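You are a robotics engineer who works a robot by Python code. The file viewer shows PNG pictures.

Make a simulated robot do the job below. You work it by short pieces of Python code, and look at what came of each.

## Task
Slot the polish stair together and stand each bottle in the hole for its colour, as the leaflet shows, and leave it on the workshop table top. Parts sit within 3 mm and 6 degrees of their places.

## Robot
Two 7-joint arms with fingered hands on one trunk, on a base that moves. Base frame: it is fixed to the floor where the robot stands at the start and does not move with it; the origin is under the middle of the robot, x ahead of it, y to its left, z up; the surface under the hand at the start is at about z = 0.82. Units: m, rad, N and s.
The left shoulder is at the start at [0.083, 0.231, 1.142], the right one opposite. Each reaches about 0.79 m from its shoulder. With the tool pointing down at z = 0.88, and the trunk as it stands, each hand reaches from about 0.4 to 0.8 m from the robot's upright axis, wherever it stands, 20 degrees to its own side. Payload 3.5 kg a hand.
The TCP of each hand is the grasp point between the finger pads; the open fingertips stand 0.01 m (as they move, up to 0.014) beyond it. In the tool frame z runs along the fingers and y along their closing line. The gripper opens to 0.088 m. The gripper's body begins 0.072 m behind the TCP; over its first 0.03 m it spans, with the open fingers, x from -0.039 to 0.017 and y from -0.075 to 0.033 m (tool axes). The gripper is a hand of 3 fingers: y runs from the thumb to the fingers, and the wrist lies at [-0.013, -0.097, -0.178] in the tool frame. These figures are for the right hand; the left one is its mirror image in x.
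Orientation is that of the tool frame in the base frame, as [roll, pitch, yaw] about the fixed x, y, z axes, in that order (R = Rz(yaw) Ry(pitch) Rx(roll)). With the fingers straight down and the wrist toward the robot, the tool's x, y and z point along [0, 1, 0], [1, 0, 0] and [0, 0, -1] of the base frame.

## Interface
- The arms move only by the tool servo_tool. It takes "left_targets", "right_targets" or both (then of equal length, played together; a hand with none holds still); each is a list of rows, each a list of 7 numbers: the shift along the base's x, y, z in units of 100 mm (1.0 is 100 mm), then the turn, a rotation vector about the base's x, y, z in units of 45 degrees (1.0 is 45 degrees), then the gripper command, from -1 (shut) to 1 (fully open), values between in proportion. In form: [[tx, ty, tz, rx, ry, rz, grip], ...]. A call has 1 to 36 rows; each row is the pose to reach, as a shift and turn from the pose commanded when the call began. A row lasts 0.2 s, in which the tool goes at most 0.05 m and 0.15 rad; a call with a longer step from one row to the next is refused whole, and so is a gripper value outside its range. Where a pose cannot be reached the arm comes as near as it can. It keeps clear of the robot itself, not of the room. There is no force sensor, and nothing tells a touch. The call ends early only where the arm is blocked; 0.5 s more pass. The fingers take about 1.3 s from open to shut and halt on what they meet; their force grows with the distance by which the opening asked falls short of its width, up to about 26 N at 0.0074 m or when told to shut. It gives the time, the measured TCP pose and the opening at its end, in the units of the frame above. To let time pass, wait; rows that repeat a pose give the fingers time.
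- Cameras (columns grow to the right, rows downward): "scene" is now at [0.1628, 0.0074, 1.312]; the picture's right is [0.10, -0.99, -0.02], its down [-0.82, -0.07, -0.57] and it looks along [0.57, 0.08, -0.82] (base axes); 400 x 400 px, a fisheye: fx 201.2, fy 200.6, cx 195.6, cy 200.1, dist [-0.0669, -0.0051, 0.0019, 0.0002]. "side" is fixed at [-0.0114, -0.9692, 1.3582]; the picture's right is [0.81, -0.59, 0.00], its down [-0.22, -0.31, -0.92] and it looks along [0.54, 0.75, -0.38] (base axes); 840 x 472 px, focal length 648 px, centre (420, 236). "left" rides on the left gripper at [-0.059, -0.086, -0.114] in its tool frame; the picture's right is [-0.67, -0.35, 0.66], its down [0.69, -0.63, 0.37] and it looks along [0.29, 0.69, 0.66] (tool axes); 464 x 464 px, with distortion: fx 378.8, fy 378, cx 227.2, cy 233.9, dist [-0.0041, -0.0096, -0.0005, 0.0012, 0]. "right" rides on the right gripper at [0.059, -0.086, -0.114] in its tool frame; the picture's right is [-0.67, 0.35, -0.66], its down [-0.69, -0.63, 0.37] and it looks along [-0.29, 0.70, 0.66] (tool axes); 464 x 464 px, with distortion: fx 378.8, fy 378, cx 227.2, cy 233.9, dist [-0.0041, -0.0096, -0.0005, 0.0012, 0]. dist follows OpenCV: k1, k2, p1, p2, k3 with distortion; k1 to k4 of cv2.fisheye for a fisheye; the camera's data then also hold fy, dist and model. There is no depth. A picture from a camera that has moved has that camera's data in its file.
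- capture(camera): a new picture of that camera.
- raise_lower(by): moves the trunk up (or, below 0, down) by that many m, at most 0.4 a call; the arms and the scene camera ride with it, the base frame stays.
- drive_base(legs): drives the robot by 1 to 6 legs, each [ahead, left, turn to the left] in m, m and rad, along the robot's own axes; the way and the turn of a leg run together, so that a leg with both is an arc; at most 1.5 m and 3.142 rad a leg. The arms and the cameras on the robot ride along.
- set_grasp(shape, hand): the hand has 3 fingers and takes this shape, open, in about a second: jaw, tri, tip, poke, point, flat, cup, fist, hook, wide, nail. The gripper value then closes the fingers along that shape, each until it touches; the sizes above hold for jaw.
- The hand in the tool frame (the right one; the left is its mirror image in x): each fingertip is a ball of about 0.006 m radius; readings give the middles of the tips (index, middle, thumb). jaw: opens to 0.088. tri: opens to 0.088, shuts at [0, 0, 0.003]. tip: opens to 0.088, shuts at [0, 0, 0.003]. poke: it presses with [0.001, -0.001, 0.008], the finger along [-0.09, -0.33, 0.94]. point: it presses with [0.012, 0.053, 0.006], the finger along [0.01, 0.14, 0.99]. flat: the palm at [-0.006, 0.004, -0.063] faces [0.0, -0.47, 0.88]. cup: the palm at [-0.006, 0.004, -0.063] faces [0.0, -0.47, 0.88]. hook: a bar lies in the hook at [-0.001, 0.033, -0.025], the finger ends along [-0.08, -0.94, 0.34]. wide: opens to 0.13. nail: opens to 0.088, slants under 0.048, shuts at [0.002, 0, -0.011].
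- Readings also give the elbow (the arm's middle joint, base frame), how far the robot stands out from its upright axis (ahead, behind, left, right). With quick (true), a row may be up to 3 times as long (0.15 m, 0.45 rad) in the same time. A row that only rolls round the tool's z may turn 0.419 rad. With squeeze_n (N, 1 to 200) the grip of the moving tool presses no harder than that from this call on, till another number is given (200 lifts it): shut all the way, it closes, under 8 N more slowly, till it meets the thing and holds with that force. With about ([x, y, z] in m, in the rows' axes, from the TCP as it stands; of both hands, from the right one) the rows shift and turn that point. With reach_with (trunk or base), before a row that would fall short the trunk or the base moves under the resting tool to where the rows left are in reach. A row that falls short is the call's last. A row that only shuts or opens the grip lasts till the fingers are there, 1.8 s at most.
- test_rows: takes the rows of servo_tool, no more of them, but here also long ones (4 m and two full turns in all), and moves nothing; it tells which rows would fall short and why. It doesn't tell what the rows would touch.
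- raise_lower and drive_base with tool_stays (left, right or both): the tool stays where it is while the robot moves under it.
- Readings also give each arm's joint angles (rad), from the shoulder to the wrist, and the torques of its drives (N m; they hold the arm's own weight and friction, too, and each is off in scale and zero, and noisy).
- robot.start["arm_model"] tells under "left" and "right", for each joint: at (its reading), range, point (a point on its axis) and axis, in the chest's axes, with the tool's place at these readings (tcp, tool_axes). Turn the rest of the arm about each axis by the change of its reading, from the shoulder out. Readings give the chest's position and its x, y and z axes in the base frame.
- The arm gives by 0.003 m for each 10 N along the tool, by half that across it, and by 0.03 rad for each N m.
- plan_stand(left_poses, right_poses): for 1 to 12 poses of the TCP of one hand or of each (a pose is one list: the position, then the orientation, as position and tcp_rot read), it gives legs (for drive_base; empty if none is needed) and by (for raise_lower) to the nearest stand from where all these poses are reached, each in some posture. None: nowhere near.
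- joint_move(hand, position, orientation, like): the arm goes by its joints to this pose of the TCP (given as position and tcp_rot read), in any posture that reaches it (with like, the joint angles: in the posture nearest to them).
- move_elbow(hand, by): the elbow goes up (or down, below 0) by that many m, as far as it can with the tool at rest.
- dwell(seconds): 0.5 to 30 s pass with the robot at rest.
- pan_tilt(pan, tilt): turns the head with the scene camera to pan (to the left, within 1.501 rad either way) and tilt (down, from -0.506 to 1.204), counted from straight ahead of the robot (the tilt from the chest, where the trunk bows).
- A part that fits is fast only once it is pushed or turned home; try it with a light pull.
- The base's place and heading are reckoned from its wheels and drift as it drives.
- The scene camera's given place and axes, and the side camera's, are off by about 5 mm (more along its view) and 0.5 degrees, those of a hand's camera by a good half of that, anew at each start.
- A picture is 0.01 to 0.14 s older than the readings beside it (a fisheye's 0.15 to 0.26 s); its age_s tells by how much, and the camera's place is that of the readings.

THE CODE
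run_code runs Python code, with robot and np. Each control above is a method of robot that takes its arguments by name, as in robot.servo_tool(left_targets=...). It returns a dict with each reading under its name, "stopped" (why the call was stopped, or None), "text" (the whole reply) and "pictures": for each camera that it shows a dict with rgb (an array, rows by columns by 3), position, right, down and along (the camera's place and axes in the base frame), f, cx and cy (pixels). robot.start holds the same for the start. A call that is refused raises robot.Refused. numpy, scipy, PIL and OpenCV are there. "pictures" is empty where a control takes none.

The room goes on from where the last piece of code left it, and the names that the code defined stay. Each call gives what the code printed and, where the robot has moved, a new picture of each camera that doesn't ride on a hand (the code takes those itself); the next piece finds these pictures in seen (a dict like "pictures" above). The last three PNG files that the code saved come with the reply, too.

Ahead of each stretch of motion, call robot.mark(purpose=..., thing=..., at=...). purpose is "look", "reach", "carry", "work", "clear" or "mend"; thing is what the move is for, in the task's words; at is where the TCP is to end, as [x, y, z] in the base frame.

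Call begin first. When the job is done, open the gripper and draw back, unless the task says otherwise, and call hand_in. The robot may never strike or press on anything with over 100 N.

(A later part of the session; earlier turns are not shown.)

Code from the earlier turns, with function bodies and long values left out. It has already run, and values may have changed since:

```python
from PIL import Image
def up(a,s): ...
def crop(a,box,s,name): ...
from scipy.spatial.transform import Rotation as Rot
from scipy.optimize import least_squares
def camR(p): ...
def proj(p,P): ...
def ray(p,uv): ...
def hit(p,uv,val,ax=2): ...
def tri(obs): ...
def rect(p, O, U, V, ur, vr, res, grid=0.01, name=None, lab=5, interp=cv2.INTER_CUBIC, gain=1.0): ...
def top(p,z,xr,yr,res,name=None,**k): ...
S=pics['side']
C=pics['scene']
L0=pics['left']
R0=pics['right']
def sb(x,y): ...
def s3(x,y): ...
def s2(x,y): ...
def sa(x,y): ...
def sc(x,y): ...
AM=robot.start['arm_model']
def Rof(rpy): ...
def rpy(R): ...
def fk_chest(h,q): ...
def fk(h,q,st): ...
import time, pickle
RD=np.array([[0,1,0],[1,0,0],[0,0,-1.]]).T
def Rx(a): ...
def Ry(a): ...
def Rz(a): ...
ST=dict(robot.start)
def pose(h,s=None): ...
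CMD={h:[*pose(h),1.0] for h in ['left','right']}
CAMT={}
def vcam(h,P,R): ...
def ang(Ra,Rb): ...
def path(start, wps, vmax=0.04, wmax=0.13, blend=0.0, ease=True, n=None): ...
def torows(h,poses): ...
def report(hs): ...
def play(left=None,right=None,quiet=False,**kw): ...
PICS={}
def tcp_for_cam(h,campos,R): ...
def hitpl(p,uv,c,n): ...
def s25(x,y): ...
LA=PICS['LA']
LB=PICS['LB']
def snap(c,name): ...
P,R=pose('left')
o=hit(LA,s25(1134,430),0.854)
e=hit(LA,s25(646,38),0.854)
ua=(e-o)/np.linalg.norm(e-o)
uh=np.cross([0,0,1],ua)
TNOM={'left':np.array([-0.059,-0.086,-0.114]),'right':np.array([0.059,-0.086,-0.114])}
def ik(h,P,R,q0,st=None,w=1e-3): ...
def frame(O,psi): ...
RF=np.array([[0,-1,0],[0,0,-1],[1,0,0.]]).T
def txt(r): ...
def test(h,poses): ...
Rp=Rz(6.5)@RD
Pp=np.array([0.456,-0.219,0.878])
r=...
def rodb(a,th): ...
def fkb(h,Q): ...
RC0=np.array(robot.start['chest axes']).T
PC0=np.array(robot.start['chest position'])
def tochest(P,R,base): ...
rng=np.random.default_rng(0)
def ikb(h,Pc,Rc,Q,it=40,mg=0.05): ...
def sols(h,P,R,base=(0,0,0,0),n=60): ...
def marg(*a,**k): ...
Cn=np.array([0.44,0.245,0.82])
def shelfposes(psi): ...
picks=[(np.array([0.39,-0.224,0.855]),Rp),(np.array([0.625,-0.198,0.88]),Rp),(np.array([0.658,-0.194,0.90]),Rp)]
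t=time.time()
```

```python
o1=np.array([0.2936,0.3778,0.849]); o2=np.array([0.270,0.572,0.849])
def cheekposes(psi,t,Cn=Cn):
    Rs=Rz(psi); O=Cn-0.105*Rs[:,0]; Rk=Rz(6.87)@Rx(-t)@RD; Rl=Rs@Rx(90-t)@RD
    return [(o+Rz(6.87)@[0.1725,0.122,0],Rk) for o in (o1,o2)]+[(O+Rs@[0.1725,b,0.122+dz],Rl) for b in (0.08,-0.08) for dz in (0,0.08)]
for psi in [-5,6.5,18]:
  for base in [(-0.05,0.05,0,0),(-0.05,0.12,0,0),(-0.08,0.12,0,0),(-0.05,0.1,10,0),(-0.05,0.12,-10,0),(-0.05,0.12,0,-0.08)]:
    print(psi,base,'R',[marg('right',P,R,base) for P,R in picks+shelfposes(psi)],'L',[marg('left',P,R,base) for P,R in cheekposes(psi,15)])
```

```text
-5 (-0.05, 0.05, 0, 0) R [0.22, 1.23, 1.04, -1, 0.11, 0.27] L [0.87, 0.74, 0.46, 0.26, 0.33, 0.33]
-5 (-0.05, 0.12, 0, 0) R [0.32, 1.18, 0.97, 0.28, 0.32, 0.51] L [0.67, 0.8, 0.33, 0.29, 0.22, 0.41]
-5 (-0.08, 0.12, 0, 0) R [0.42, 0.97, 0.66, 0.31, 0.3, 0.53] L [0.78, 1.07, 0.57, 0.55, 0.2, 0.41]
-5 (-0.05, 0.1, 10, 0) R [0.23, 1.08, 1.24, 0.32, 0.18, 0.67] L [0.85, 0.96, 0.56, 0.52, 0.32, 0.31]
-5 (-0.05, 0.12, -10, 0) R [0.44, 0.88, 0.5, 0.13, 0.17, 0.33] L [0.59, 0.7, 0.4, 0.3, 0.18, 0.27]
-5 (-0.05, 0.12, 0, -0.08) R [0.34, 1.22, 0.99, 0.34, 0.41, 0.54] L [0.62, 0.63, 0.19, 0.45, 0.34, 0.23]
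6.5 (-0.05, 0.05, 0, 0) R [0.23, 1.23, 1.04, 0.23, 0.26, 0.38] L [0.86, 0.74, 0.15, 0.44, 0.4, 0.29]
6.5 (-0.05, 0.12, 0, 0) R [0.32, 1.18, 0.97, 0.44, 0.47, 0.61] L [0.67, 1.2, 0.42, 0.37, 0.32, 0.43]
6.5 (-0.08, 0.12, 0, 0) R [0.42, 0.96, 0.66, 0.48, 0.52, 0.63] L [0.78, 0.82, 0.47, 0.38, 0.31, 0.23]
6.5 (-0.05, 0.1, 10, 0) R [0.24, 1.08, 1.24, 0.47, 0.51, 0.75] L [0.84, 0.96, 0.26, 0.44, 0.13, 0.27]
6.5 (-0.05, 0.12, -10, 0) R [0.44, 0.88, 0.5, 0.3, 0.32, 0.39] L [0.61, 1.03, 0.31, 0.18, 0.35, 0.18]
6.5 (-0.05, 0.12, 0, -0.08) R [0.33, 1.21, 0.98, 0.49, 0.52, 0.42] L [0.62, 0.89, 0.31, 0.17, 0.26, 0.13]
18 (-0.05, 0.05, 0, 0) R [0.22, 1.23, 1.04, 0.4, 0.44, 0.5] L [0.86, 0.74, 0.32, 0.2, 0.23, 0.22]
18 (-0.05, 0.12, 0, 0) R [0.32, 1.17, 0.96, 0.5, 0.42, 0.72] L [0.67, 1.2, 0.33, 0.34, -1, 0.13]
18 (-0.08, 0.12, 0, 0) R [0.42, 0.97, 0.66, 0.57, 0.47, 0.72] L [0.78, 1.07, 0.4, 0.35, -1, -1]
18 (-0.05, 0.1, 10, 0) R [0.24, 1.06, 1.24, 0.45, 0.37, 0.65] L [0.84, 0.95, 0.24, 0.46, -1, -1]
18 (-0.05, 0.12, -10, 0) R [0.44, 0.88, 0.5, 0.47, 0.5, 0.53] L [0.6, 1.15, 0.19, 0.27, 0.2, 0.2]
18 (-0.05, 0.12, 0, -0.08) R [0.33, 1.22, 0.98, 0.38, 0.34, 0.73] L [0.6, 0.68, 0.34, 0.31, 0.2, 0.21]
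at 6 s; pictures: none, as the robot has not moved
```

```python
base=(-0.07,0.11,0,0); sh=np.array([0.07,-0.11,0])
def show(h,P,R,base,k=8):
    Q,m,W=sols(h,P,R,base,n=150); i=np.argsort(W[:,3,2])
    for br in (-1,1):
        j=[x for x in i if np.sign(Q[x,5])==br]
        for x in j[::max(1,len(j)//4)]: print('  ',Q[x].round(2),'m',m[x].round(2),'elbow',W[x,3].round(2))
psi=5
cp=cheekposes(psi,15)
for k in (0,2,4): print('L',k); show('left',*cp[k],base)
sp=shelfposes(psi)
print('R pick'); show('right',*picks[1],base)
for k in (0,2): print('R',k); show('right',*sp[k],base)
for k,j in ((0,2),(1,4)):
    (P,R),(P2,R2)=cp[k],cp[j]
    w=[(P+sh+[0,0,.1],R,0),(P+sh,R,0),(P+sh+[0,0,.15],R,0),(P2+sh+[0,0,.09],R2,0),(P2+sh,R2,0)]
    test('left',path(CMD['left'],w,ease=False))
for sgn in [1,-1]:
    Ppl,Rpl=sp[0]
    rv=Rot.from_matrix(Rpl@Rp.T).as_rotvec(); a=np.linalg.norm(rv); ax=rv/a
    if ax[0]<0: ax=-ax; a=2*np.pi-a
    tot=a if sgn>0 else a-2*np.pi
    P1=Pp+sh+[0,0,0.1]; P2=Ppl+sh+[0,0,0.1]
    w=[(P1,Rp,0),(Pp+sh,Rp,0),(P1,Rp,0)]+[(P1+(P2-P1)*t,Rot.from_rotvec(ax*tot*t).as_matrix()@Rp,0) for t in (1/3,2/3,1)]+[(Ppl+sh,Rpl,0)]
    print(psi,sgn,np.degrees(tot)); r=test('right',path(CMD['right'],w,ease=False))
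```

```text
L 0
   [ 1.12 -0.06  1.39  1.78  0.59 -2.23 -0.08] m 0.34 elbow [0.32 0.2  0.94]
   [ 1.58 -0.01  1.97  1.78  0.   -1.92 -0.71] m 0.39 elbow [0.37 0.17 1.05]
   [ 0.71  1.58 -0.87  1.77  1.48 -0.62  0.91] m 0.75 elbow [0.16 0.53 1.12]
   [ 1.64  1.62 -2.04  1.77  1.37 -0.27  1.03] m 0.52 elbow [0.2  0.51 1.19]
   [-1.08  2.4   0.5   1.63 -2.55 -0.04 -1.17] m 0.08 elbow [0.22 0.46 1.23]
   [ 1.09 -0.05  1.36  1.78  2.16  2.24  1.5 ] m 0.35 elbow [0.31 0.2  0.93]
   [ 0.31  1.16 -0.09  1.74 -2.34  1.17 -2.95] m 0.05 elbow [0.14 0.51 1.  ]
   [ 0.92  1.63 -1.14  1.77 -1.94  0.52 -2.48] m 0.52 elbow [0.17 0.53 1.14]
   [1.98 0.34 2.52 1.76 1.77 1.38 1.02] m 0.05 elbow [0.38 0.23 1.19]
   [-0.98  2.52  0.29  1.64  1.42  0.18  1.16] m 0.05 elbow [0.24 0.44 1.24]
L 2
   [ 1.03  0.34 -0.76  1.5   0.64 -2.81  1.22] m 0.05 elbow [0.32 0.27 0.95]
   [ 1.69  0.58 -1.74  1.51  1.86 -2.81  2.09] m 0.05 elbow [0.38 0.28 1.13]
   [ 1.7   0.58 -1.76  1.51  1.85 -2.79  2.08] m 0.07 elbow [0.38 0.28 1.13]
   [ 2.03  0.42 -2.25  1.5   1.86 -2.16  1.87] m 0.32 elbow [0.38 0.21 1.21]
   [ 2.18  0.25 -2.52  1.5   1.93 -1.82  1.78] m 0.05 elbow [0.36 0.16 1.23]
   [ 1.03  0.34 -0.76  1.5   1.28  2.81  1.86] m 0.05 elbow [0.32 0.27 0.95]
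   [ 1.03  0.34 -0.76  1.5   1.28  2.81  1.86] m 0.05 elbow [0.32 0.27 0.95]
   [ 2.02  0.42 -2.24  1.5  -2.81  2.18 -2.79] m 0.05 elbow [0.38 0.21 1.2 ]
   [ 2.03  0.41 -2.26  1.5  -2.78  2.15 -2.76] m 0.08 elbow [0.38 0.21 1.21]
   [ 2.14  0.3  -2.44  1.5  -2.47  1.92 -2.57] m 0.12 elbow [0.37 0.17 1.23]
L 4
   [ 1.21 -0.31 -0.31  0.8  -0.36 -2.28  0.85] m 0.09 elbow [0.3  0.08 0.98]
   [ 1.26 -0.22 -0.52  0.81 -0.   -2.44  1.01] m 0.18 elbow [0.31 0.1  0.98]
   [ 1.36 -0.1  -0.86  0.81  0.65 -2.7   1.36] m 0.16 elbow [0.33 0.12 1.01]
   [ 1.66  0.02 -1.54  0.82  1.61 -2.74  1.77] m 0.12 elbow [0.36 0.12 1.08]
   [ 1.66  0.02 -1.54  0.82  1.61 -2.73  1.77] m 0.13 elbow [0.36 0.12 1.08]
   [ 1.2  -0.35 -0.22  0.8   1.07  2.21  2.37] m 0.05 elbow [0.29 0.08 0.98]
   [ 1.27 -0.2  -0.58  0.81  1.31  2.49  2.26] m 0.21 elbow [0.31 0.1  0.99]
   [ 1.39 -0.08 -0.92  0.81  1.54  2.74  2.2 ] m 0.13 elbow [0.34 0.12 1.01]
   [ 1.4  -0.07 -0.94  0.81  1.56  2.75  2.2 ] m 0.11 elbow [0.34 0.12 1.01]
   [ 2.07 -0.18 -2.52  0.81 -2.19  1.98 -2.95] m 0.05 elbow [0.33 0.05 1.15]
R pick
   [ 1.06  0.32  0.33  1.08  0.71 -1.65  0.25] m 0.73 elbow [ 0.33 -0.29  0.96]
   [ 1.04  0.6  -0.15  1.08  1.06 -1.49  0.46] m 1.0 elbow [ 0.32 -0.35  0.99]
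   [ 1.29  0.96 -1.05  1.09  1.51 -1.04  0.62] m 1.06 elbow [ 0.32 -0.41  1.08]
   [ 1.68  1.01 -1.84  1.1   1.88 -0.64  0.56] m 0.72 elbow [ 0.34 -0.39  1.16]
   [1.07 0.3  0.39 1.08 2.81 1.66 2.37] m 0.05 elbow [ 0.33 -0.28  0.96]
   [1.22 0.07 0.88 1.09 2.41 1.64 2.07] m 0.45 elbow [ 0.35 -0.22  0.98]
   [ 1.05  0.68 -0.3   1.08 -2.81  1.43  2.83] m 0.05 elbow [ 0.32 -0.37  1.  ]
   [ 1.1   0.78 -0.5   1.08 -2.63  1.32  2.95] m 0.05 elbow [ 0.32 -0.39  1.02]
R 0
   [ 1.12 -0.02 -1.37  1.72  0.81 -2.32 -0.71] m 0.38 elbow [ 0.3  -0.16  0.93]
   [ 1.31  0.01 -1.5   1.73  1.01 -2.29 -0.51] m 0.41 elbow [ 0.33 -0.15  0.98]
   [ 1.36  0.01 -1.53  1.73  1.05 -2.28 -0.47] m 0.41 elbow [ 0.34 -0.14  0.99]
   [ 1.77 -0.03 -1.79  1.72  1.28 -1.99 -0.23] m 0.38 elbow [ 0.35 -0.1   1.1 ]
   [ 2.4  -0.29 -2.14  1.7   1.44 -1.29 -0.07] m 0.11 elbow [ 0.27 -0.    1.22]
   [ 1.29  0.01 -1.48  1.72  2.45  2.3   0.93] m 0.41 elbow [ 0.33 -0.15  0.98]
   [ 2.05 -0.12 -1.96  1.72 -2.81  1.7   1.96] m 0.05 elbow [ 0.33 -0.06  1.16]
   [ 2.05 -0.12 -1.96  1.72 -2.81  1.7   1.96] m 0.05 elbow [ 0.33 -0.06  1.16]
   [ 2.05 -0.12 -1.96  1.72 -2.81  1.7   1.96] m 0.05 elbow [ 0.33 -0.06  1.16]
R 2
   [ 1.07 -0.26 -0.68  1.52  0.39 -2.09 -1.56] m 0.14 elbow [ 0.28 -0.1   0.94]
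   [ 1.13 -0.19 -0.75  1.52  0.52 -2.13 -1.45] m 0.21 elbow [ 0.29 -0.11  0.95]
   [ 1.38  0.02 -1.01  1.53  0.91 -2.14 -1.1 ] m 0.42 elbow [ 0.35 -0.14  1.01]
   [ 1.74  0.17 -1.38  1.54  1.22 -1.9  -0.84] m 0.57 elbow [ 0.37 -0.15  1.12]
   [ 2.17  0.15 -1.81  1.54  1.41 -1.45 -0.7 ] m 0.56 elbow [ 0.35 -0.11  1.23]
   [ 1.1  -0.23 -0.72  1.52  2.15  2.11  0.19] m 0.17 elbow [ 0.29 -0.1   0.94]
   [ 1.53  0.1  -1.17  1.54  2.81  2.07  0.78] m 0.05 elbow [ 0.36 -0.15  1.06]
   [ 1.98  0.18 -1.62  1.54 -2.81  1.67  1.39] m 0.05 elbow [ 0.37 -0.14  1.18]
   [ 1.98  0.18 -1.62  1.54 -2.81  1.67  1.39] m 0.05 elbow [ 0.37 -0.14  1.18]
   [ 2.03  0.18 -1.67  1.54 -2.75  1.62  1.45] m 0.11 elbow [ 0.36 -0.13  1.2 ]
every row is in reach
every row is in reach
5 1 181.06064502622104
right hand would fall short: row 11, 12, 13, 14, 15, 16, 17, 18, 19 (row 11: joint 1, 7 at its end (1 is at the shoulder); short by 0.033 m and 0.209 rad; another posture of the arm reaches the last pose; with reach_with the robot looks for a place from which the rows are in reach)
5 -1 -178.93935497377896
right hand would fall short: row 10, 11, 12, 13, 14, 15, 16, 17, 18, 19 (row 10: joint 1, 2 at its end (1 is at the shoulder); short by 0.036 m and 0.227 rad; another posture of the arm reaches the last pose; with reach_with the robot looks for a place from which the rows are in reach)
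at 6 s; pictures: scene, side
```

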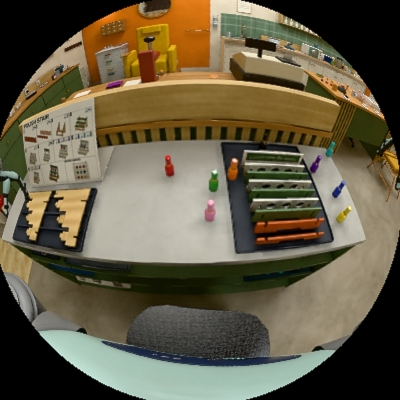

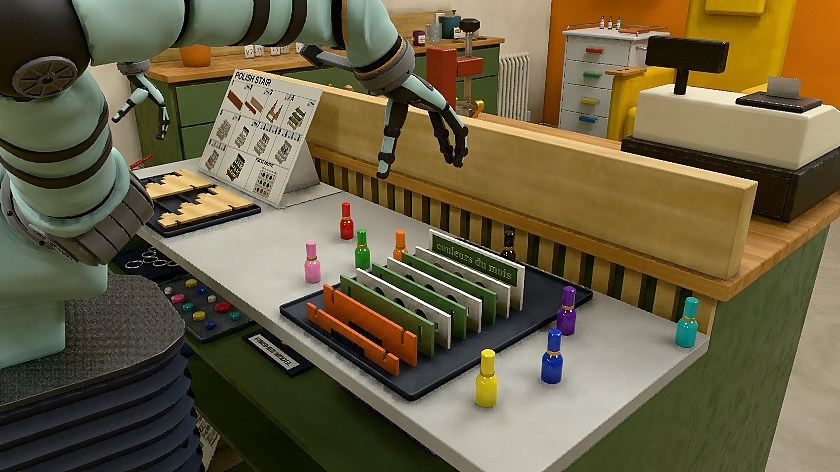

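```python
def ik1(h,P,R,q0,base=None,mg=0.05):
    if base is None:
        Rc=np.array(ST['chest axes']).T; Pc,Rr=Rc.T@(np.array(P)-ST['chest position']),Rc.T@R
    else: Pc,Rr=tochest(P,R,base)
    Q,e,pts=ikb(h,Pc,Rr,np.array([q0],float),it=30,mg=mg); return Q[0],e[0]
def jpath(h,qa,qb,n=10,st=None):
    st=st or ST
    return [fk(h,qa+(qb-qa)*t,st)[:2] for t in np.linspace(0,1,n+1)]
Ppl,Rpl=sp[0]
qa,e=ik1('right',Pp+sh+[0,0,.1],Rp,[1.4,1.0,-1.2,1.1,1.6,-1,0.6]); print(qa,e)
qb,e=ik1('right',Ppl+sh+[0,0,.08],Rpl,[1.77,-0.03,-1.79,1.72,1.28,-1.99,-0.23]); print(qb,e)
jp=jpath('right',qa,qb)
for P,R in jp: print((P-sh).round(3),'y',R[:,1].round(2),'z',R[:,2].round(2))
w=[(Pp+sh+[0,0,.1],Rp,0),(Pp+sh,Rp,0)]+[(P,R,0) for P,R in jp]+[(Ppl+sh,Rpl,0)]
r=test('right',path(CMD['right'],w,ease=False))
```

```text
[ 1.3699  1.6315 -1.1799  1.982   1.6167 -1.0821  1.0165] 1.882921503468025e-16
[ 1.9099  0.0772 -1.6341  1.8574  1.4703 -2.0902 -0.2408] 2.045897162715674e-16
[ 0.456 -0.219  0.978] y [0.99 0.11 0.  ] z [ 0. -0. -1.]
[ 0.461 -0.174  0.956] y [ 0.94  0.34 -0.07] z [-0.03 -0.14 -0.99]
[ 0.462 -0.129  0.94 ] y [ 0.83  0.54 -0.16] z [ 0.   -0.29 -0.96]
[ 0.461 -0.084  0.929] y [ 0.67  0.7  -0.27] z [ 0.09 -0.43 -0.9 ]
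[ 0.458 -0.039  0.922] y [ 0.47  0.79 -0.39] z [ 0.23 -0.53 -0.81]
[0.451 0.006 0.92 ] y [ 0.27  0.81 -0.52] z [ 0.4  -0.58 -0.71]
[0.442 0.052 0.921] y [ 0.09  0.75 -0.65] z [ 0.58 -0.57 -0.58]
[0.428 0.098 0.926] y [-0.05  0.62 -0.78] z [ 0.76 -0.49 -0.43]
[0.408 0.145 0.931] y [-0.11  0.43 -0.9 ] z [ 0.9  -0.34 -0.28]
[0.382 0.192 0.938] y [-0.1   0.21 -0.97] z [ 0.98 -0.15 -0.13]
[0.347 0.237 0.943] y [ 0. -0. -1.] z [1.   0.09 0.  ]
right hand would fall short: row 9, 10, 11, 12, 13, 14, 15, 16, 17, 18, 19 (row 9: joint 1, 2 at its end (1 is at the shoulder); short by 0.034 m and 0.209 rad; another posture of the arm reaches the last pose; with reach_with the robot looks for a place from which the rows are in reach)
at 6 s; pictures: scene, side
```

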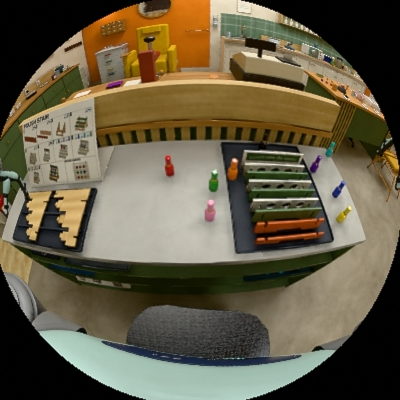

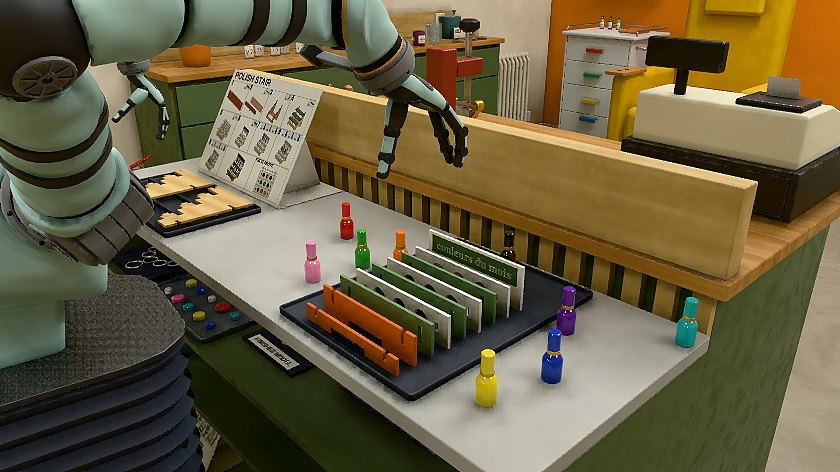

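```python
def marg2(h,P,R,base,n=40):
    rg=np.array(AM[h]['range']); Pc,Rc=tochest(P,R,base)
    Q0=rng.uniform([0.9,0,-2.3,0.8,0.5,-2.4,-1 if h=='right' else 0.5],[2.1,1.2,-0.5,1.8,2,-1,1 if h=='right' else 2],(n,7))
    Q,e,pts=ikb(h,Pc,Rc,Q0,it=20); W=pts@RC0.T+PC0
    seg=np.concatenate([W[:,3:4]+(W[:,5:6]-W[:,3:4])*t for t in (0,.33,.66,1)],1)
    clr=np.hypot((seg[...,0]-0.02)/1.0,seg[...,1]*0.85).min(1)
    ok=(e<1e-3)&(clr>0.20)&(W[:,3,2]+base[3]>0.98)&(Q[:,5]<0)&(Q[:,0]>0)
    m=np.minimum(Q-rg[:,0],rg[:,1]-Q).min(1)
    return round(float(m[ok].max()),2) if ok.any() else -1
res=[]
for psi in [-4,1,6]:
  for bx in [-0.05,-0.08]:
    for by in [0.06,0.1,0.14]:
      for hd in [0,7]:
        base=(bx,by,hd,0); cp=cheekposes(psi,20); sp=shelfposes(psi)
        a=[marg2('right',P,R,base) for P,R in [picks[0],picks[2],sp[0],sp[1]]]; b=[marg2('left',P,R,base) for P,R in [cp[2],cp[4]]]
        res.append((min(a+b),psi,base,a,b))
for r in sorted(res,key=lambda r:-r[0])[:16]: print(r)
```

```text
(0.39, -4, (-0.08, 0.14, 0, 0), [0.46, 0.6, 0.39, 0.43], [0.58, 0.41])
(0.39, 6, (-0.08, 0.1, 0, 0), [0.39, 0.7, 0.41, 0.45], [0.52, 0.46])
(0.36, 1, (-0.05, 0.14, 0, 0), [0.36, 0.93, 0.42, 0.45], [0.52, 0.39])
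(0.36, 1, (-0.08, 0.14, 0, 0), [0.46, 0.6, 0.46, 0.5], [0.57, 0.36])
(0.35, -4, (-0.05, 0.14, 0, 0), [0.36, 0.93, 0.35, 0.39], [0.54, 0.43])
(0.35, 6, (-0.05, 0.14, 0, 0), [0.36, 0.93, 0.49, 0.52], [0.48, 0.35])
(0.34, 1, (-0.08, 0.1, 0, 0), [0.39, 0.7, 0.34, 0.38], [0.59, 0.5])
(0.32, -4, (-0.08, 0.1, 7, 0), [0.32, 0.96, 0.38, 0.43], [0.68, 0.38])
(0.3, 1, (-0.08, 0.1, 7, 0), [0.32, 0.96, 0.45, 0.5], [0.64, 0.3])
(0.29, 1, (-0.05, 0.1, 0, 0), [0.29, 1.0, 0.3, 0.34], [0.52, 0.5])
(0.29, 6, (-0.05, 0.1, 0, 0), [0.29, 1.0, 0.37, 0.41], [0.49, 0.47])
(0.29, 6, (-0.08, 0.06, 0, 0), [0.34, 0.76, 0.29, 0.33], [0.57, 0.55])
(0.27, -4, (-0.05, 0.14, 7, 0), [0.28, 1.13, 0.44, 0.48], [0.56, 0.27])
(0.26, -4, (-0.08, 0.06, 7, 0), [0.26, 1.01, 0.26, 0.31], [0.72, 0.52])
(0.26, -4, (-0.08, 0.1, 0, 0), [0.39, 0.7, 0.26, 0.31], [0.63, 0.53])
(0.26, 1, (-0.08, 0.06, 7, 0), [0.26, 1.01, 0.33, 0.38], [0.67, 0.47])
at 6 s; pictures: none, as the robot has not moved
```

```python
PICS['S0']=S;PICS['C0']=C;PICS['L0']=L0;PICS['R0']=R0
snap('scene','C1'); snap('right','R0b')
def resync(h):
    p=robot.capture(camera=h)['pictures'][h]
    R=camR(p).T@MN[h]; return p['position']-R@TNOM[h],R
MN={h:CAMT[h][1] for h in CAMT}
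Ml=(CAMT['left'][1]+camR(LA)@pose('left')[1]+CAMT['right'][1]*np.array([[-1,1,1]])*np.array([[-1],[1],[1]]))/3
U_,_,V_=np.linalg.svd(Ml); Ml=U_@V_; MN={'left':Ml,'right':Ml*np.array([[-1,1,1]])*np.array([[-1],[1],[1]])}
print(MN)
for h in CMD: P,R=resync(h); print(h,P,CMD[h][0],pose(h)[0],fk(h,ST[h+'_joint angles'],ST)[0])
robot.mark(purpose='reach',thing='back rail',at=[0.34,-0.27,1.14])
r=robot.drive_base(legs=[[-0.07,0.115,0.0]]); ST.update(r); print(r['text'])
for h in CMD:
    P,R=resync(h); print(h,P,pose(h)[0],fk(h,ST[h+'_joint angles'],ST)[0]); CMD[h]=[P,R,1.0]
a=snap('left','L1'); b=snap('right','R1'); snap('scene','C2'); snap('side','S2')
up(a['rgb'],2).save('a.png'); up(b['rgb'],2).save('b.png')
```

```text
{'left': array([[-0.6707, -0.3476,  0.6552],
       [ 0.6847, -0.6297,  0.3669],
       [ 0.285 ,  0.6947,  0.6604]]), 'right': array([[-0.6707,  0.3476, -0.6552],
       [-0.6847, -0.6297,  0.3669],
       [-0.285 ,  0.6947,  0.6604]])}
left [0.2986 0.5001 1.0294] [0.2983 0.5008 1.0278] [0.2975 0.4984 1.0297] [0.2949 0.5026 1.0301]
right [ 0.4078 -0.3836  1.1429] [ 0.4074 -0.3856  1.1413] [ 0.4071 -0.3825  1.1426] [ 0.4048 -0.3803  1.1441]
time: 8.4
left_position: [0.2277, 0.6133, 1.0291]
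left_tcp_rot: [-2.601, -0.001, 1.659]
left_opening: 0.0875
left_shape: jaw
left_fingertips: [[-0.0049, 0.0488, 0.0018], [0.0088, 0.0496, 0.0021], [0.001, -0.0502, 0.0012]]
left_joint angles: [1.337, 2.271, -1.236, 1.984, 2.457, -1.616, 0.632]
left_joint torques: [2.97, 4.11, 5.29, -2.13, -0.01, 0.06, 0.19]
left_elbow: [-0.0513, 0.6169, 1.2531]
right_position: [0.3349, -0.2702, 1.1429]
right_tcp_rot: [-3.14, -0.002, 1.567]
right_opening: 0.0874
right_shape: jaw
right_fingertips: [[0.0048, 0.0482, 0.0024], [-0.0095, 0.05, 0.0029], [0.0004, -0.0504, 0.0007]]
right_joint angles: [0.782, 2.402, -0.419, 2.077, 2.414, -1.035, 0.644]
right_joint torques: [2.9, 6.49, 4.3, -3.65, -0.09, 0.21, 0.02]
right_elbow: [-0.0445, -0.3407, 1.3226]
trunk travel left (down, up): [-0.199, 0.255]
robot x, y, heading: [-0.0716, 0.1139, 0.0]
stands out: [0.472, 0.264, 0.582, 0.53]
chest position: [-0.0488, 0.1143, 1.1218]
chest axes: [[0.9849, -0.0042, -0.1732], [0.0042, 1.0, -0.0006], [0.1732, -0.0002, 0.9849]]
head pan, tilt: [0.106, 0.791]
left [0.2278 0.6138 1.0282] [0.2277 0.6133 1.0291] [0.2243 0.6144 1.0315]
right [ 0.336  -0.2706  1.1427] [ 0.3349 -0.2702  1.1429] [ 0.3309 -0.2702  1.1459]
at 8 s; pictures: scene, side, a.png, b.png
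```

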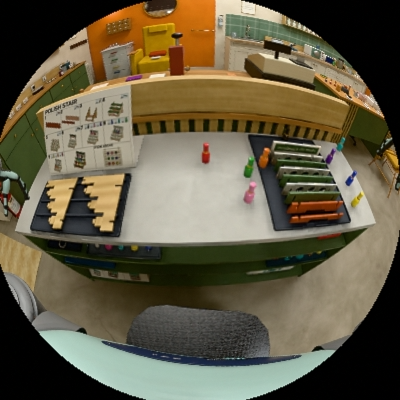

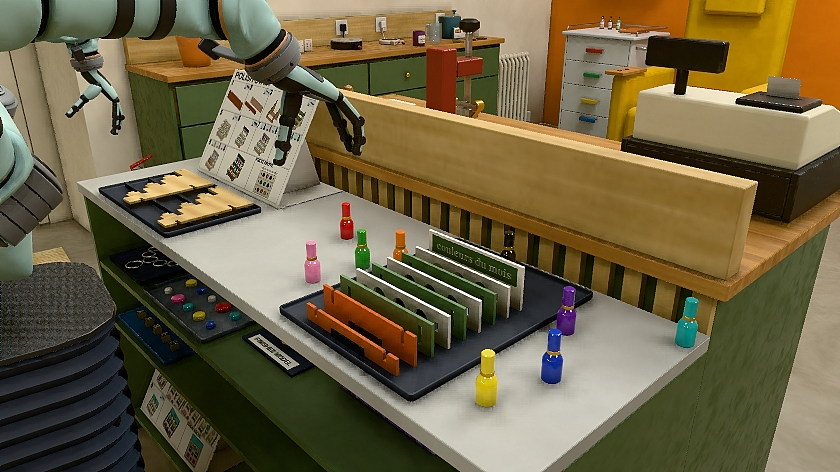

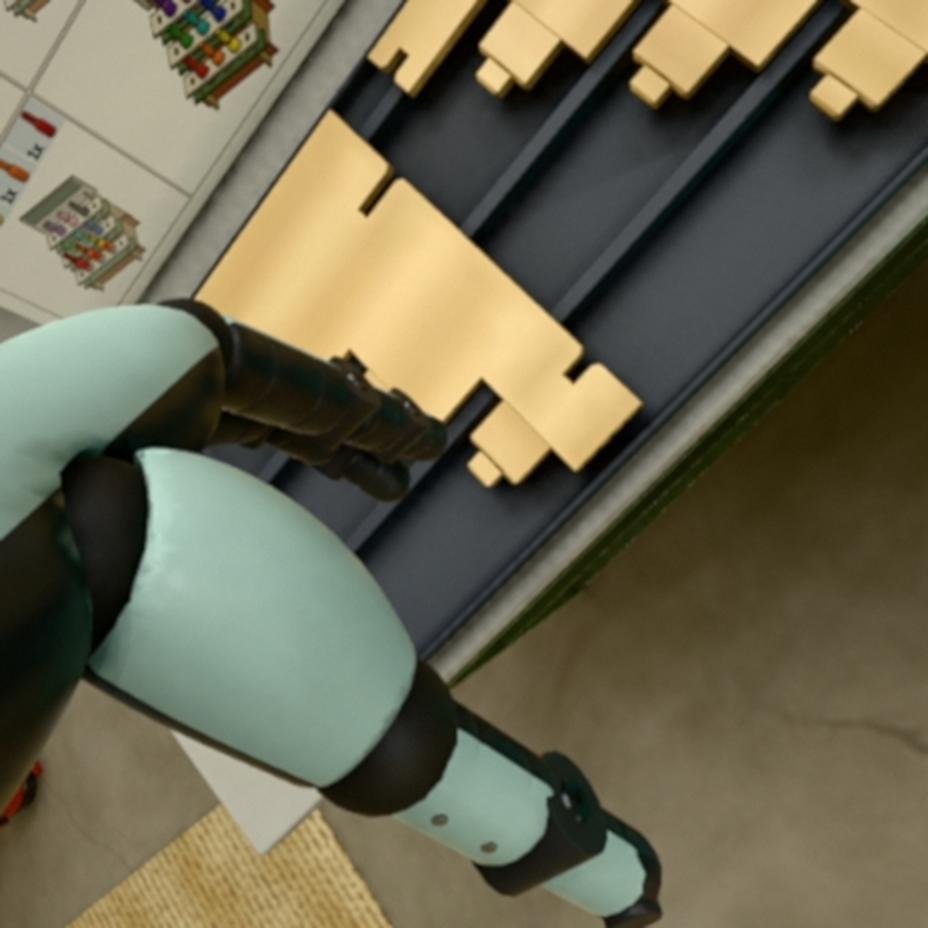

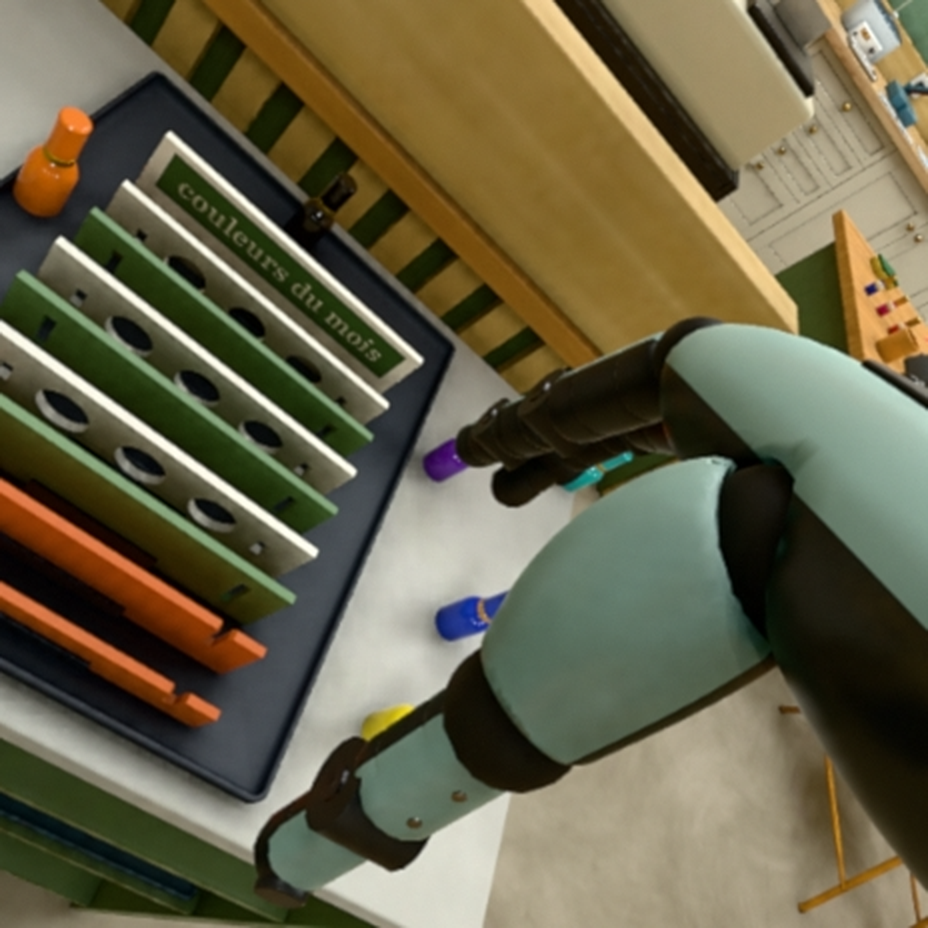

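```python
Pk=np.array([0.422,-0.221,0.872]); Pl=np.array([0.495,0.25,0.865])
w=[(Pk+[0,0,.1],Rp,0),(Pk,Rp,0),(Pk+[0,0,.12],Rp,0),(Pl+[0,0,.12],Rp,0),(Pl,Rp,0)]
r=test('right',path(CMD['right'],w,ease=False))
for P in [Pk+[-0.03,0,.1],Pk,Pl,Pl-[0.13,0.01,0.022]]:
    print(P); show('right',P,Rp,(-0.0716,0.1139,0,0))
crop(seen['side']['rgb'],(260,70,380,175),9,'a.png')
```

```text
right hand would fall short: row 16, 17, 18, 19, 20, 21, 22, 23, 24, 25, 26 (row 16: joint 1, 2 at its end (1 is at the shoulder); short by 0.033 m and 0.0 rad; another posture of the arm reaches the last pose; with reach_with the robot looks for a place from which the rows are in reach)
[ 0.392 -0.221  0.972]
   [ 0.54  0.78  0.27  2.18  1.76 -2.4   1.21] m 0.33 elbow [ 0.2  -0.44  0.93]
   [ 1.64 -0.31  1.54  2.22  0.12 -2.43 -0.53] m 0.1 elbow [ 0.34 -0.09  1.06]
   [ 1.25  1.82 -1.12  2.22  1.55 -1.01  1.09] m 0.29 elbow [ 0.14 -0.52  1.2 ]
   [ 2.01  1.82 -1.95  2.22  1.49 -0.92  1.1 ] m 0.29 elbow [ 0.14 -0.51  1.23]
   [ 2.51  0.16  2.52  2.2  -0.85 -1.19 -1.68] m 0.05 elbow [ 0.31 -0.14  1.32]
   [ 0.48  1.04  0.15  2.18 -2.81  2.03  2.93] m 0.05 elbow [ 0.18 -0.49  0.98]
   [ 0.47  1.05  0.14  2.18 -2.79  2.01  2.95] m 0.05 elbow [ 0.17 -0.49  0.99]
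   [ 0.45  1.41 -0.05  2.18 -2.42  1.56 -2.95] m 0.05 elbow [ 0.15 -0.53  1.08]
   [ 1.8   1.83 -1.72  2.22 -2.13  0.94 -2.55] m 0.29 elbow [ 0.14 -0.52  1.22]
   [-0.24  2.29  0.18  2.13 -1.83  0.53 -2.36] m 0.27 elbow [ 0.15 -0.47  1.3 ]
[ 0.422 -0.221  0.872]
   [ 0.38  0.95 -0.04  2.04  1.32 -1.66  0.9 ] m 0.48 elbow [ 0.16 -0.48  0.95]
   [ 0.9   1.57 -0.97  2.07  1.23 -0.94  1.15] m 0.45 elbow [ 0.18 -0.52  1.13]
   [ 1.7   1.61 -1.94  2.07  1.06 -0.68  1.33] m 0.44 elbow [ 0.2 -0.5  1.2]
   [-1.05  2.33  0.74  1.93  1.06 -0.48  1.4 ] m 0.1 elbow [ 0.21 -0.47  1.23]
   [ 0.43  1.21 -0.25  2.04 -2.62  1.39 -2.95] m 0.05 elbow [ 0.16 -0.51  1.01]
   [ 0.54  1.39 -0.47  2.05 -2.5   1.19 -2.75] m 0.25 elbow [ 0.16 -0.52  1.07]
   [ 1.5   1.62 -1.7   2.07 -2.42  0.74 -2.25] m 0.44 elbow [ 0.2  -0.51  1.19]
   [-1.1   2.31  0.81  1.93 -2.31  0.51 -2.04] m 0.05 elbow [ 0.2  -0.47  1.23]
   [ 2.15  1.47 -2.52  2.05 -2.57  0.49 -1.78] m 0.05 elbow [ 0.23 -0.47  1.25]
[0.495 0.25  0.865]
   [ 1.13 -0.3  -0.36  1.1   0.36 -1.77  1.22] m 0.1 elbow [ 0.29 -0.09  0.96]
   [ 1.2  -0.17 -0.57  1.11  0.59 -1.79  1.38] m 0.23 elbow [ 0.31 -0.11  0.97]
   [ 1.32 -0.03 -0.83  1.11  0.85 -1.75  1.55] m 0.37 elbow [ 0.34 -0.14  1.  ]
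   [ 1.45  0.07 -1.06  1.12  1.04 -1.65  1.67] m 0.47 elbow [ 0.36 -0.15  1.03]
   [ 1.9   0.14 -1.77  1.13  1.5  -1.17  1.84] m 0.54 elbow [ 0.37 -0.13  1.15]
   [ 1.16 -0.23 -0.47  1.1   2.5   1.79 -2.95] m 0.05 elbow [ 0.3  -0.1   0.96]
   [ 1.28 -0.07 -0.74  1.11  2.81  1.77 -2.74] m 0.05 elbow [ 0.33 -0.13  0.99]
   [ 1.6   0.13 -1.3   1.12 -2.81  1.52 -2.27] m 0.05 elbow [ 0.37 -0.15  1.07]
   [ 1.68  0.15 -1.43  1.13 -2.67  1.43 -2.17] m 0.19 elbow [ 0.37 -0.15  1.09]
[0.365 0.24  0.843]
   [ 1.12  0.04 -1.03  1.65  1.01 -2.2   2.04] m 0.44 elbow [ 0.32 -0.17  0.94]
   [ 1.19  0.08 -1.1   1.66  1.07 -2.16  2.11] m 0.48 elbow [ 0.33 -0.18  0.96]
   [ 1.65  0.22 -1.53  1.67  1.32 -1.75  2.34] m 0.62 elbow [ 0.38 -0.17  1.09]
   [ 2.04  0.16 -1.89  1.66  1.43 -1.31  2.44] m 0.56 elbow [ 0.36 -0.13  1.19]
   [ 2.62 -0.23 -2.41  1.64  1.59 -0.47  2.51] m 0.16 elbow [ 0.24 -0.01  1.27]
   [ 1.25  0.12 -1.16  1.66  2.81  2.12 -2.44] m 0.05 elbow [ 0.34 -0.18  0.98]
   [ 1.72  0.22 -1.59  1.66 -2.81  1.68 -1.79] m 0.05 elbow [ 0.38 -0.17  1.11]
   [ 1.72  0.22 -1.59  1.66 -2.81  1.68 -1.79] m 0.05 elbow [ 0.38 -0.17  1.11]
   [ 1.72  0.22 -1.59  1.66 -2.81  1.68 -1.79] m 0.05 elbow [ 0.38 -0.17  1.11]
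   [ 1.83  0.21 -1.69  1.66 -2.69  1.56 -1.67] m 0.17 elbow [ 0.38 -0.16  1.14]
at 8 s; pictures: scene, side, a.png
```

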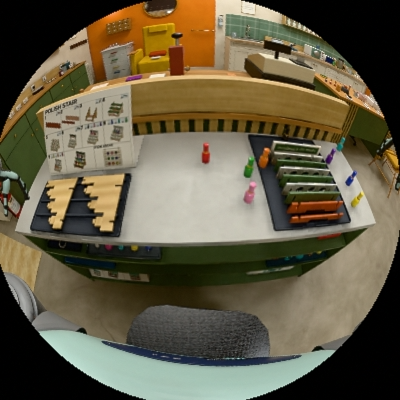

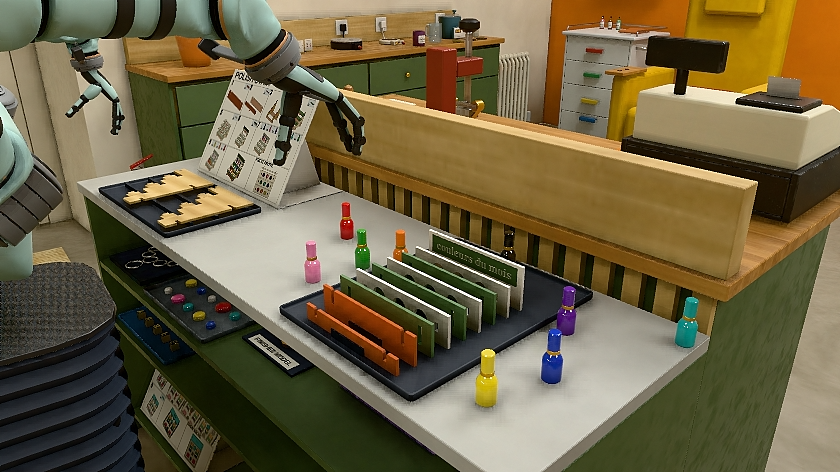

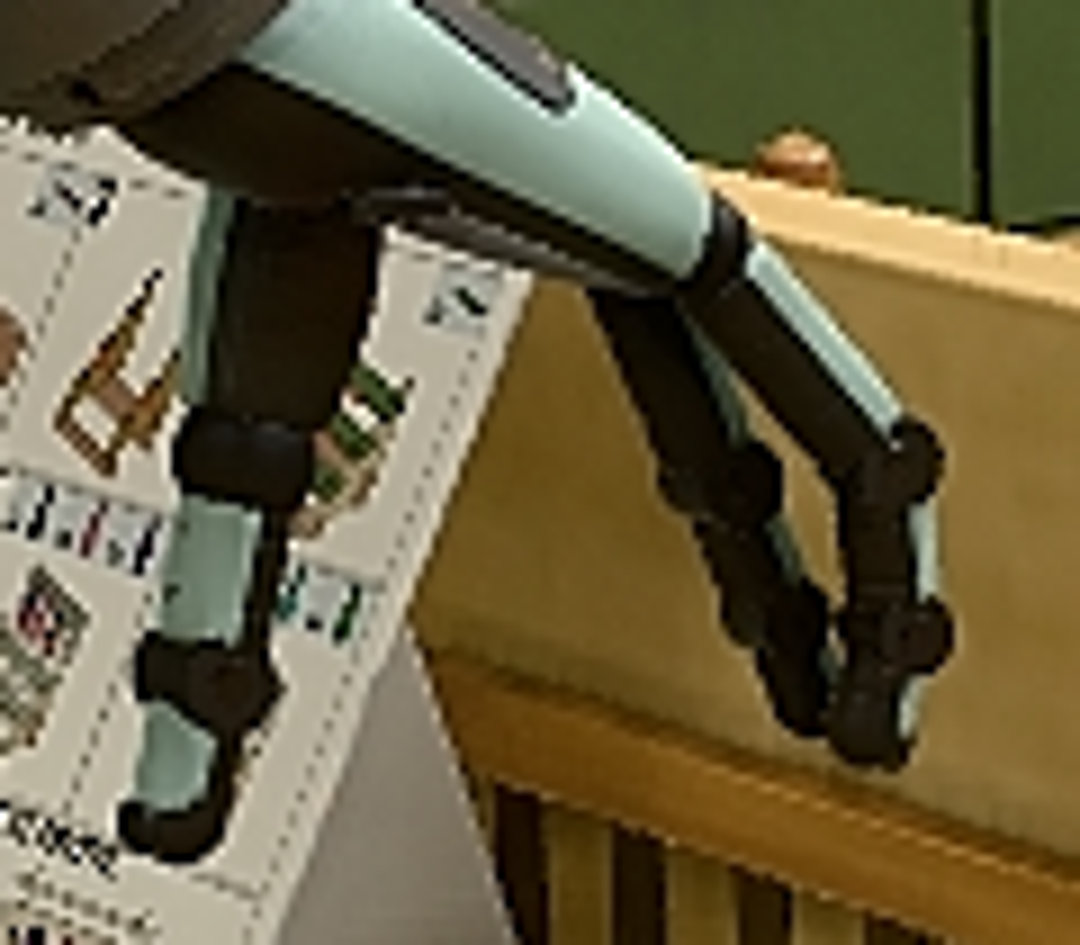

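```python
def jmove(h,P,R,like):
    r=robot.joint_move(hand=h,position=[float(x) for x in P],orientation=[float(x) for x in rpy(R)],like=[float(x) for x in like]); ST.update(r)
    CMD[h]=[np.array(P,float),R,CMD[h][2]]
    if r['stopped']: print(r['text']); raise RuntimeError(r['stopped'])
    report([h]); print('t',ST['time'],'elbow',ST[h+'_elbow'])
Ph=np.array([0.365,-0.215,0.975])
q,e=ik1('right',Ph,Rp,[0.55,1.35,-0.2,2.2,1.7,-1.6,1.1]); print(q,e,fk('right',q,ST)[2][3])
for P,R in jpath('right',np.array(ST['right_joint angles']),q,5): print(P,R[:,2])
robot.mark(purpose='reach',thing='back rail',at=Ph.tolist())
jmove('right',Ph,Rp,q)
print(resync('right')[0])
b=snap('right','R2'); up(b['rgb'],2.5).save('a.png')
w=[(Pk,Rp,0),(Pk+[0,0,.12],Rp,0),(Pl+[0,0,.12],Rp,0),(Pl,Rp,0)]
r=test('right',path(CMD['right'],w,ease=False))
```

```text
[ 0.3446  1.4787  0.0265  2.2661  1.6469 -1.5088  1.1514] 7.100007869444032e-17 [ 0.0551 -0.42    1.0947]
[ 0.3309 -0.2702  1.1459] [-0.0008 -0.0017 -1.    ]
[ 0.3389 -0.255   1.0971] [-0.0815 -0.0361 -0.9961]
[ 0.3455 -0.2409  1.056 ] [-0.1122 -0.0591 -0.992 ]
[ 0.352  -0.2283  1.0223] [-0.102  -0.0612 -0.9929]
[ 0.3587 -0.2188  0.9956] [-0.0614 -0.0398 -0.9974]
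[ 0.365 -0.215  0.975] [ 0. -0. -1.]
right pos [ 0.3655 -0.2151  0.9734] err mm [ 0.5 -0.1 -1.6] rot err deg [ 0.01 -0.09  0.04] open 0.0874 q [0.319, 1.541, 0.037, 2.281, 1.649, -1.447, 1.155]
t 10.8 elbow [0.0519, -0.4199, 1.1074]
[ 0.3662 -0.2149  0.9746]
every row is in reach
at 11 s; pictures: scene, side, a.png
```

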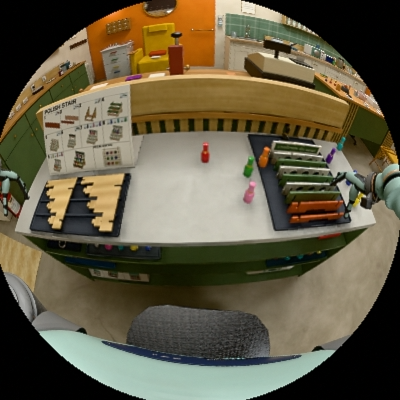

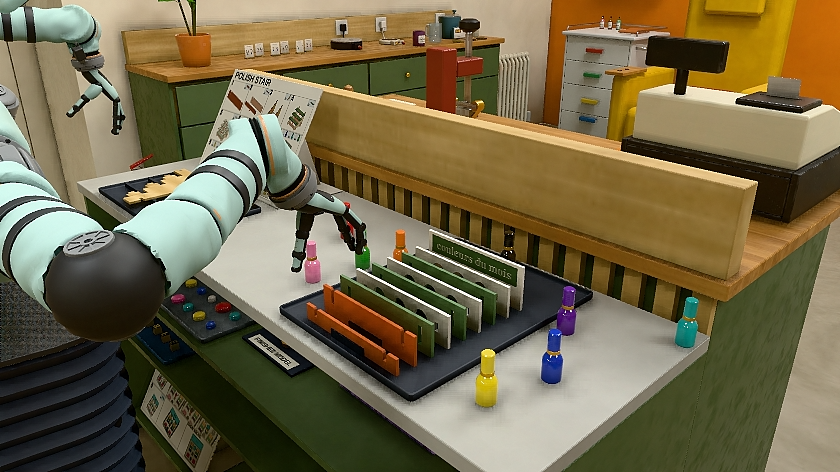

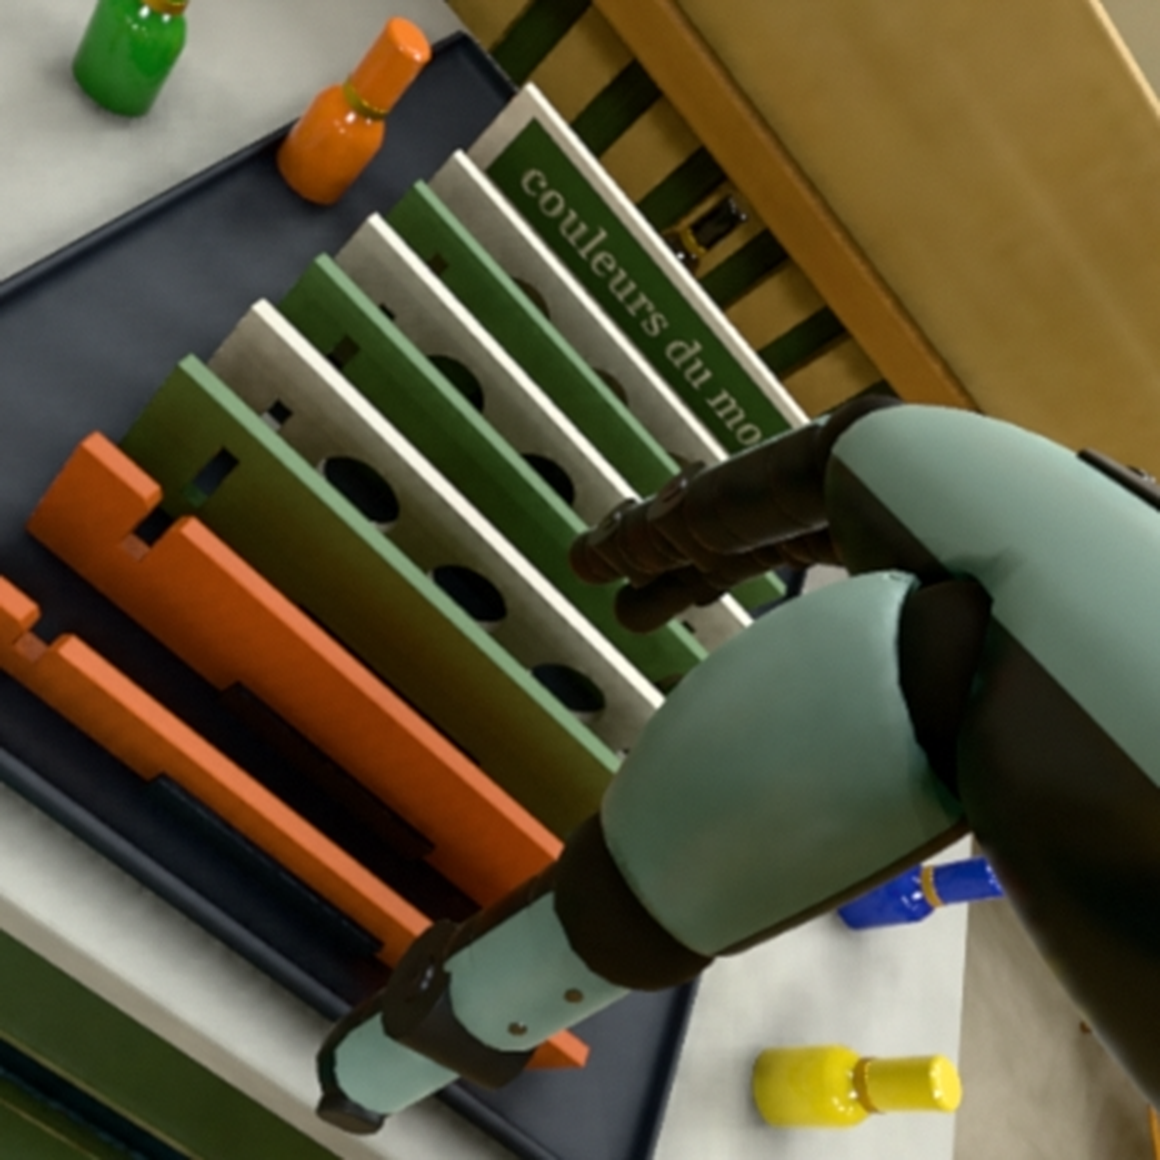

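```python
R1=PICS['R1'];R2=PICS['R2']
pts={'sL':[(R1,s2(168,132)),(R2,s25(526,85)),(S,sb(480,119))],
'w3L':[(R1,s2(125,180)),(R2,s25(456,151)),(S,sb(438,171))],
'g3L':[(R1,s2(93,208)),(R2,s25(418,182))],
'w2L':[(R1,s2(58,238)),(R2,s25(371,215)),(S,sb(352,203))],
'g2L':[(R1,s2(19,272)),(R2,s25(318,256)),(S,sb(308,221))],
'r1R':[(R1,s2(214,720)),(R2,s25(583,1066)),(S,sb(381,506))],
'r2R':[(R1,s2(260,657)),(S,sb(434,441))],'r2L':[(R2,s25(86,443)),(S,sb(161,285))],'r2Lb':[(R2,s25(27,526)),(S,sb(163,338))]}
for k,o in pts.items(): print(k,*tri(o))
ua=Rz(6.5)[:,0]; ub=Rz(6.5)[:,1]
ims=[]
for f in [0.3925,0.425,0.458]:
    ims.append(rect(R2,ua*f,ub,[0,0,1],(-0.14,-0.39),(0.90,0.82),0.0002,grid=0.005,lab=2,gain=1.4))
im=Image.new('RGB',(ims[0].width,sum(i.height for i in ims)))
for k,i in enumerate(ims): im.paste(i,(0,k*ims[0].height))
im.save('a.png')
ims=[]
for f in [0.3665,0.3995,0.4325]:
    ims.append(rect(S,ua*f,ub,[0,0,1],(-0.13,-0.38),(0.90,0.82),0.0002,grid=0.005,lab=2,gain=1.4))
for k,i in enumerate(ims): im.paste(i,(0,k*ims[0].height))
im.save('b.png')
```

```text
sL [ 0.6464 -0.0833  0.9084] [array([ 1. , -1.9]), array([ 3.8, -3. ]), array([-1.5,  3.5])]
w3L [ 0.6118 -0.0879  0.8856] [array([ 0.6, -1.4]), array([ 3.6, -2.5]), array([-1.4,  2.8])]
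g3L [ 0.5812 -0.0912  0.8789] [array([-0.1, -0.1]), array([0.1, 0.1])]
w2L [ 0.5432 -0.0971  0.8866] [array([ 0.7, -1.4]), array([ 4. , -2.2]), array([-1.7,  2.6])]
g2L [ 0.5098 -0.1015  0.8861] [array([ 0.9, -1.4]), array([ 4.3, -2.2]), array([-2. ,  2.4])]
r1R [ 0.402  -0.3328  0.8585] [array([ 1.9, -2.2]), array([ 4.5, -2.8]), array([-3.7,  3. ])]
r2R [ 0.4363 -0.3294  0.881 ] [array([ 3.4, -2.5]), array([-2.5,  1.8])]
r2L [ 0.4078 -0.1159  0.883 ] [array([ 6.4, -3.4]), array([-2. ,  1.6])]
r2Lb [ 0.4018 -0.1197  0.8528] [array([11.2, -5.3]), array([-3.8,  2.4])]
at 11 s; pictures: a.png, b.png
```

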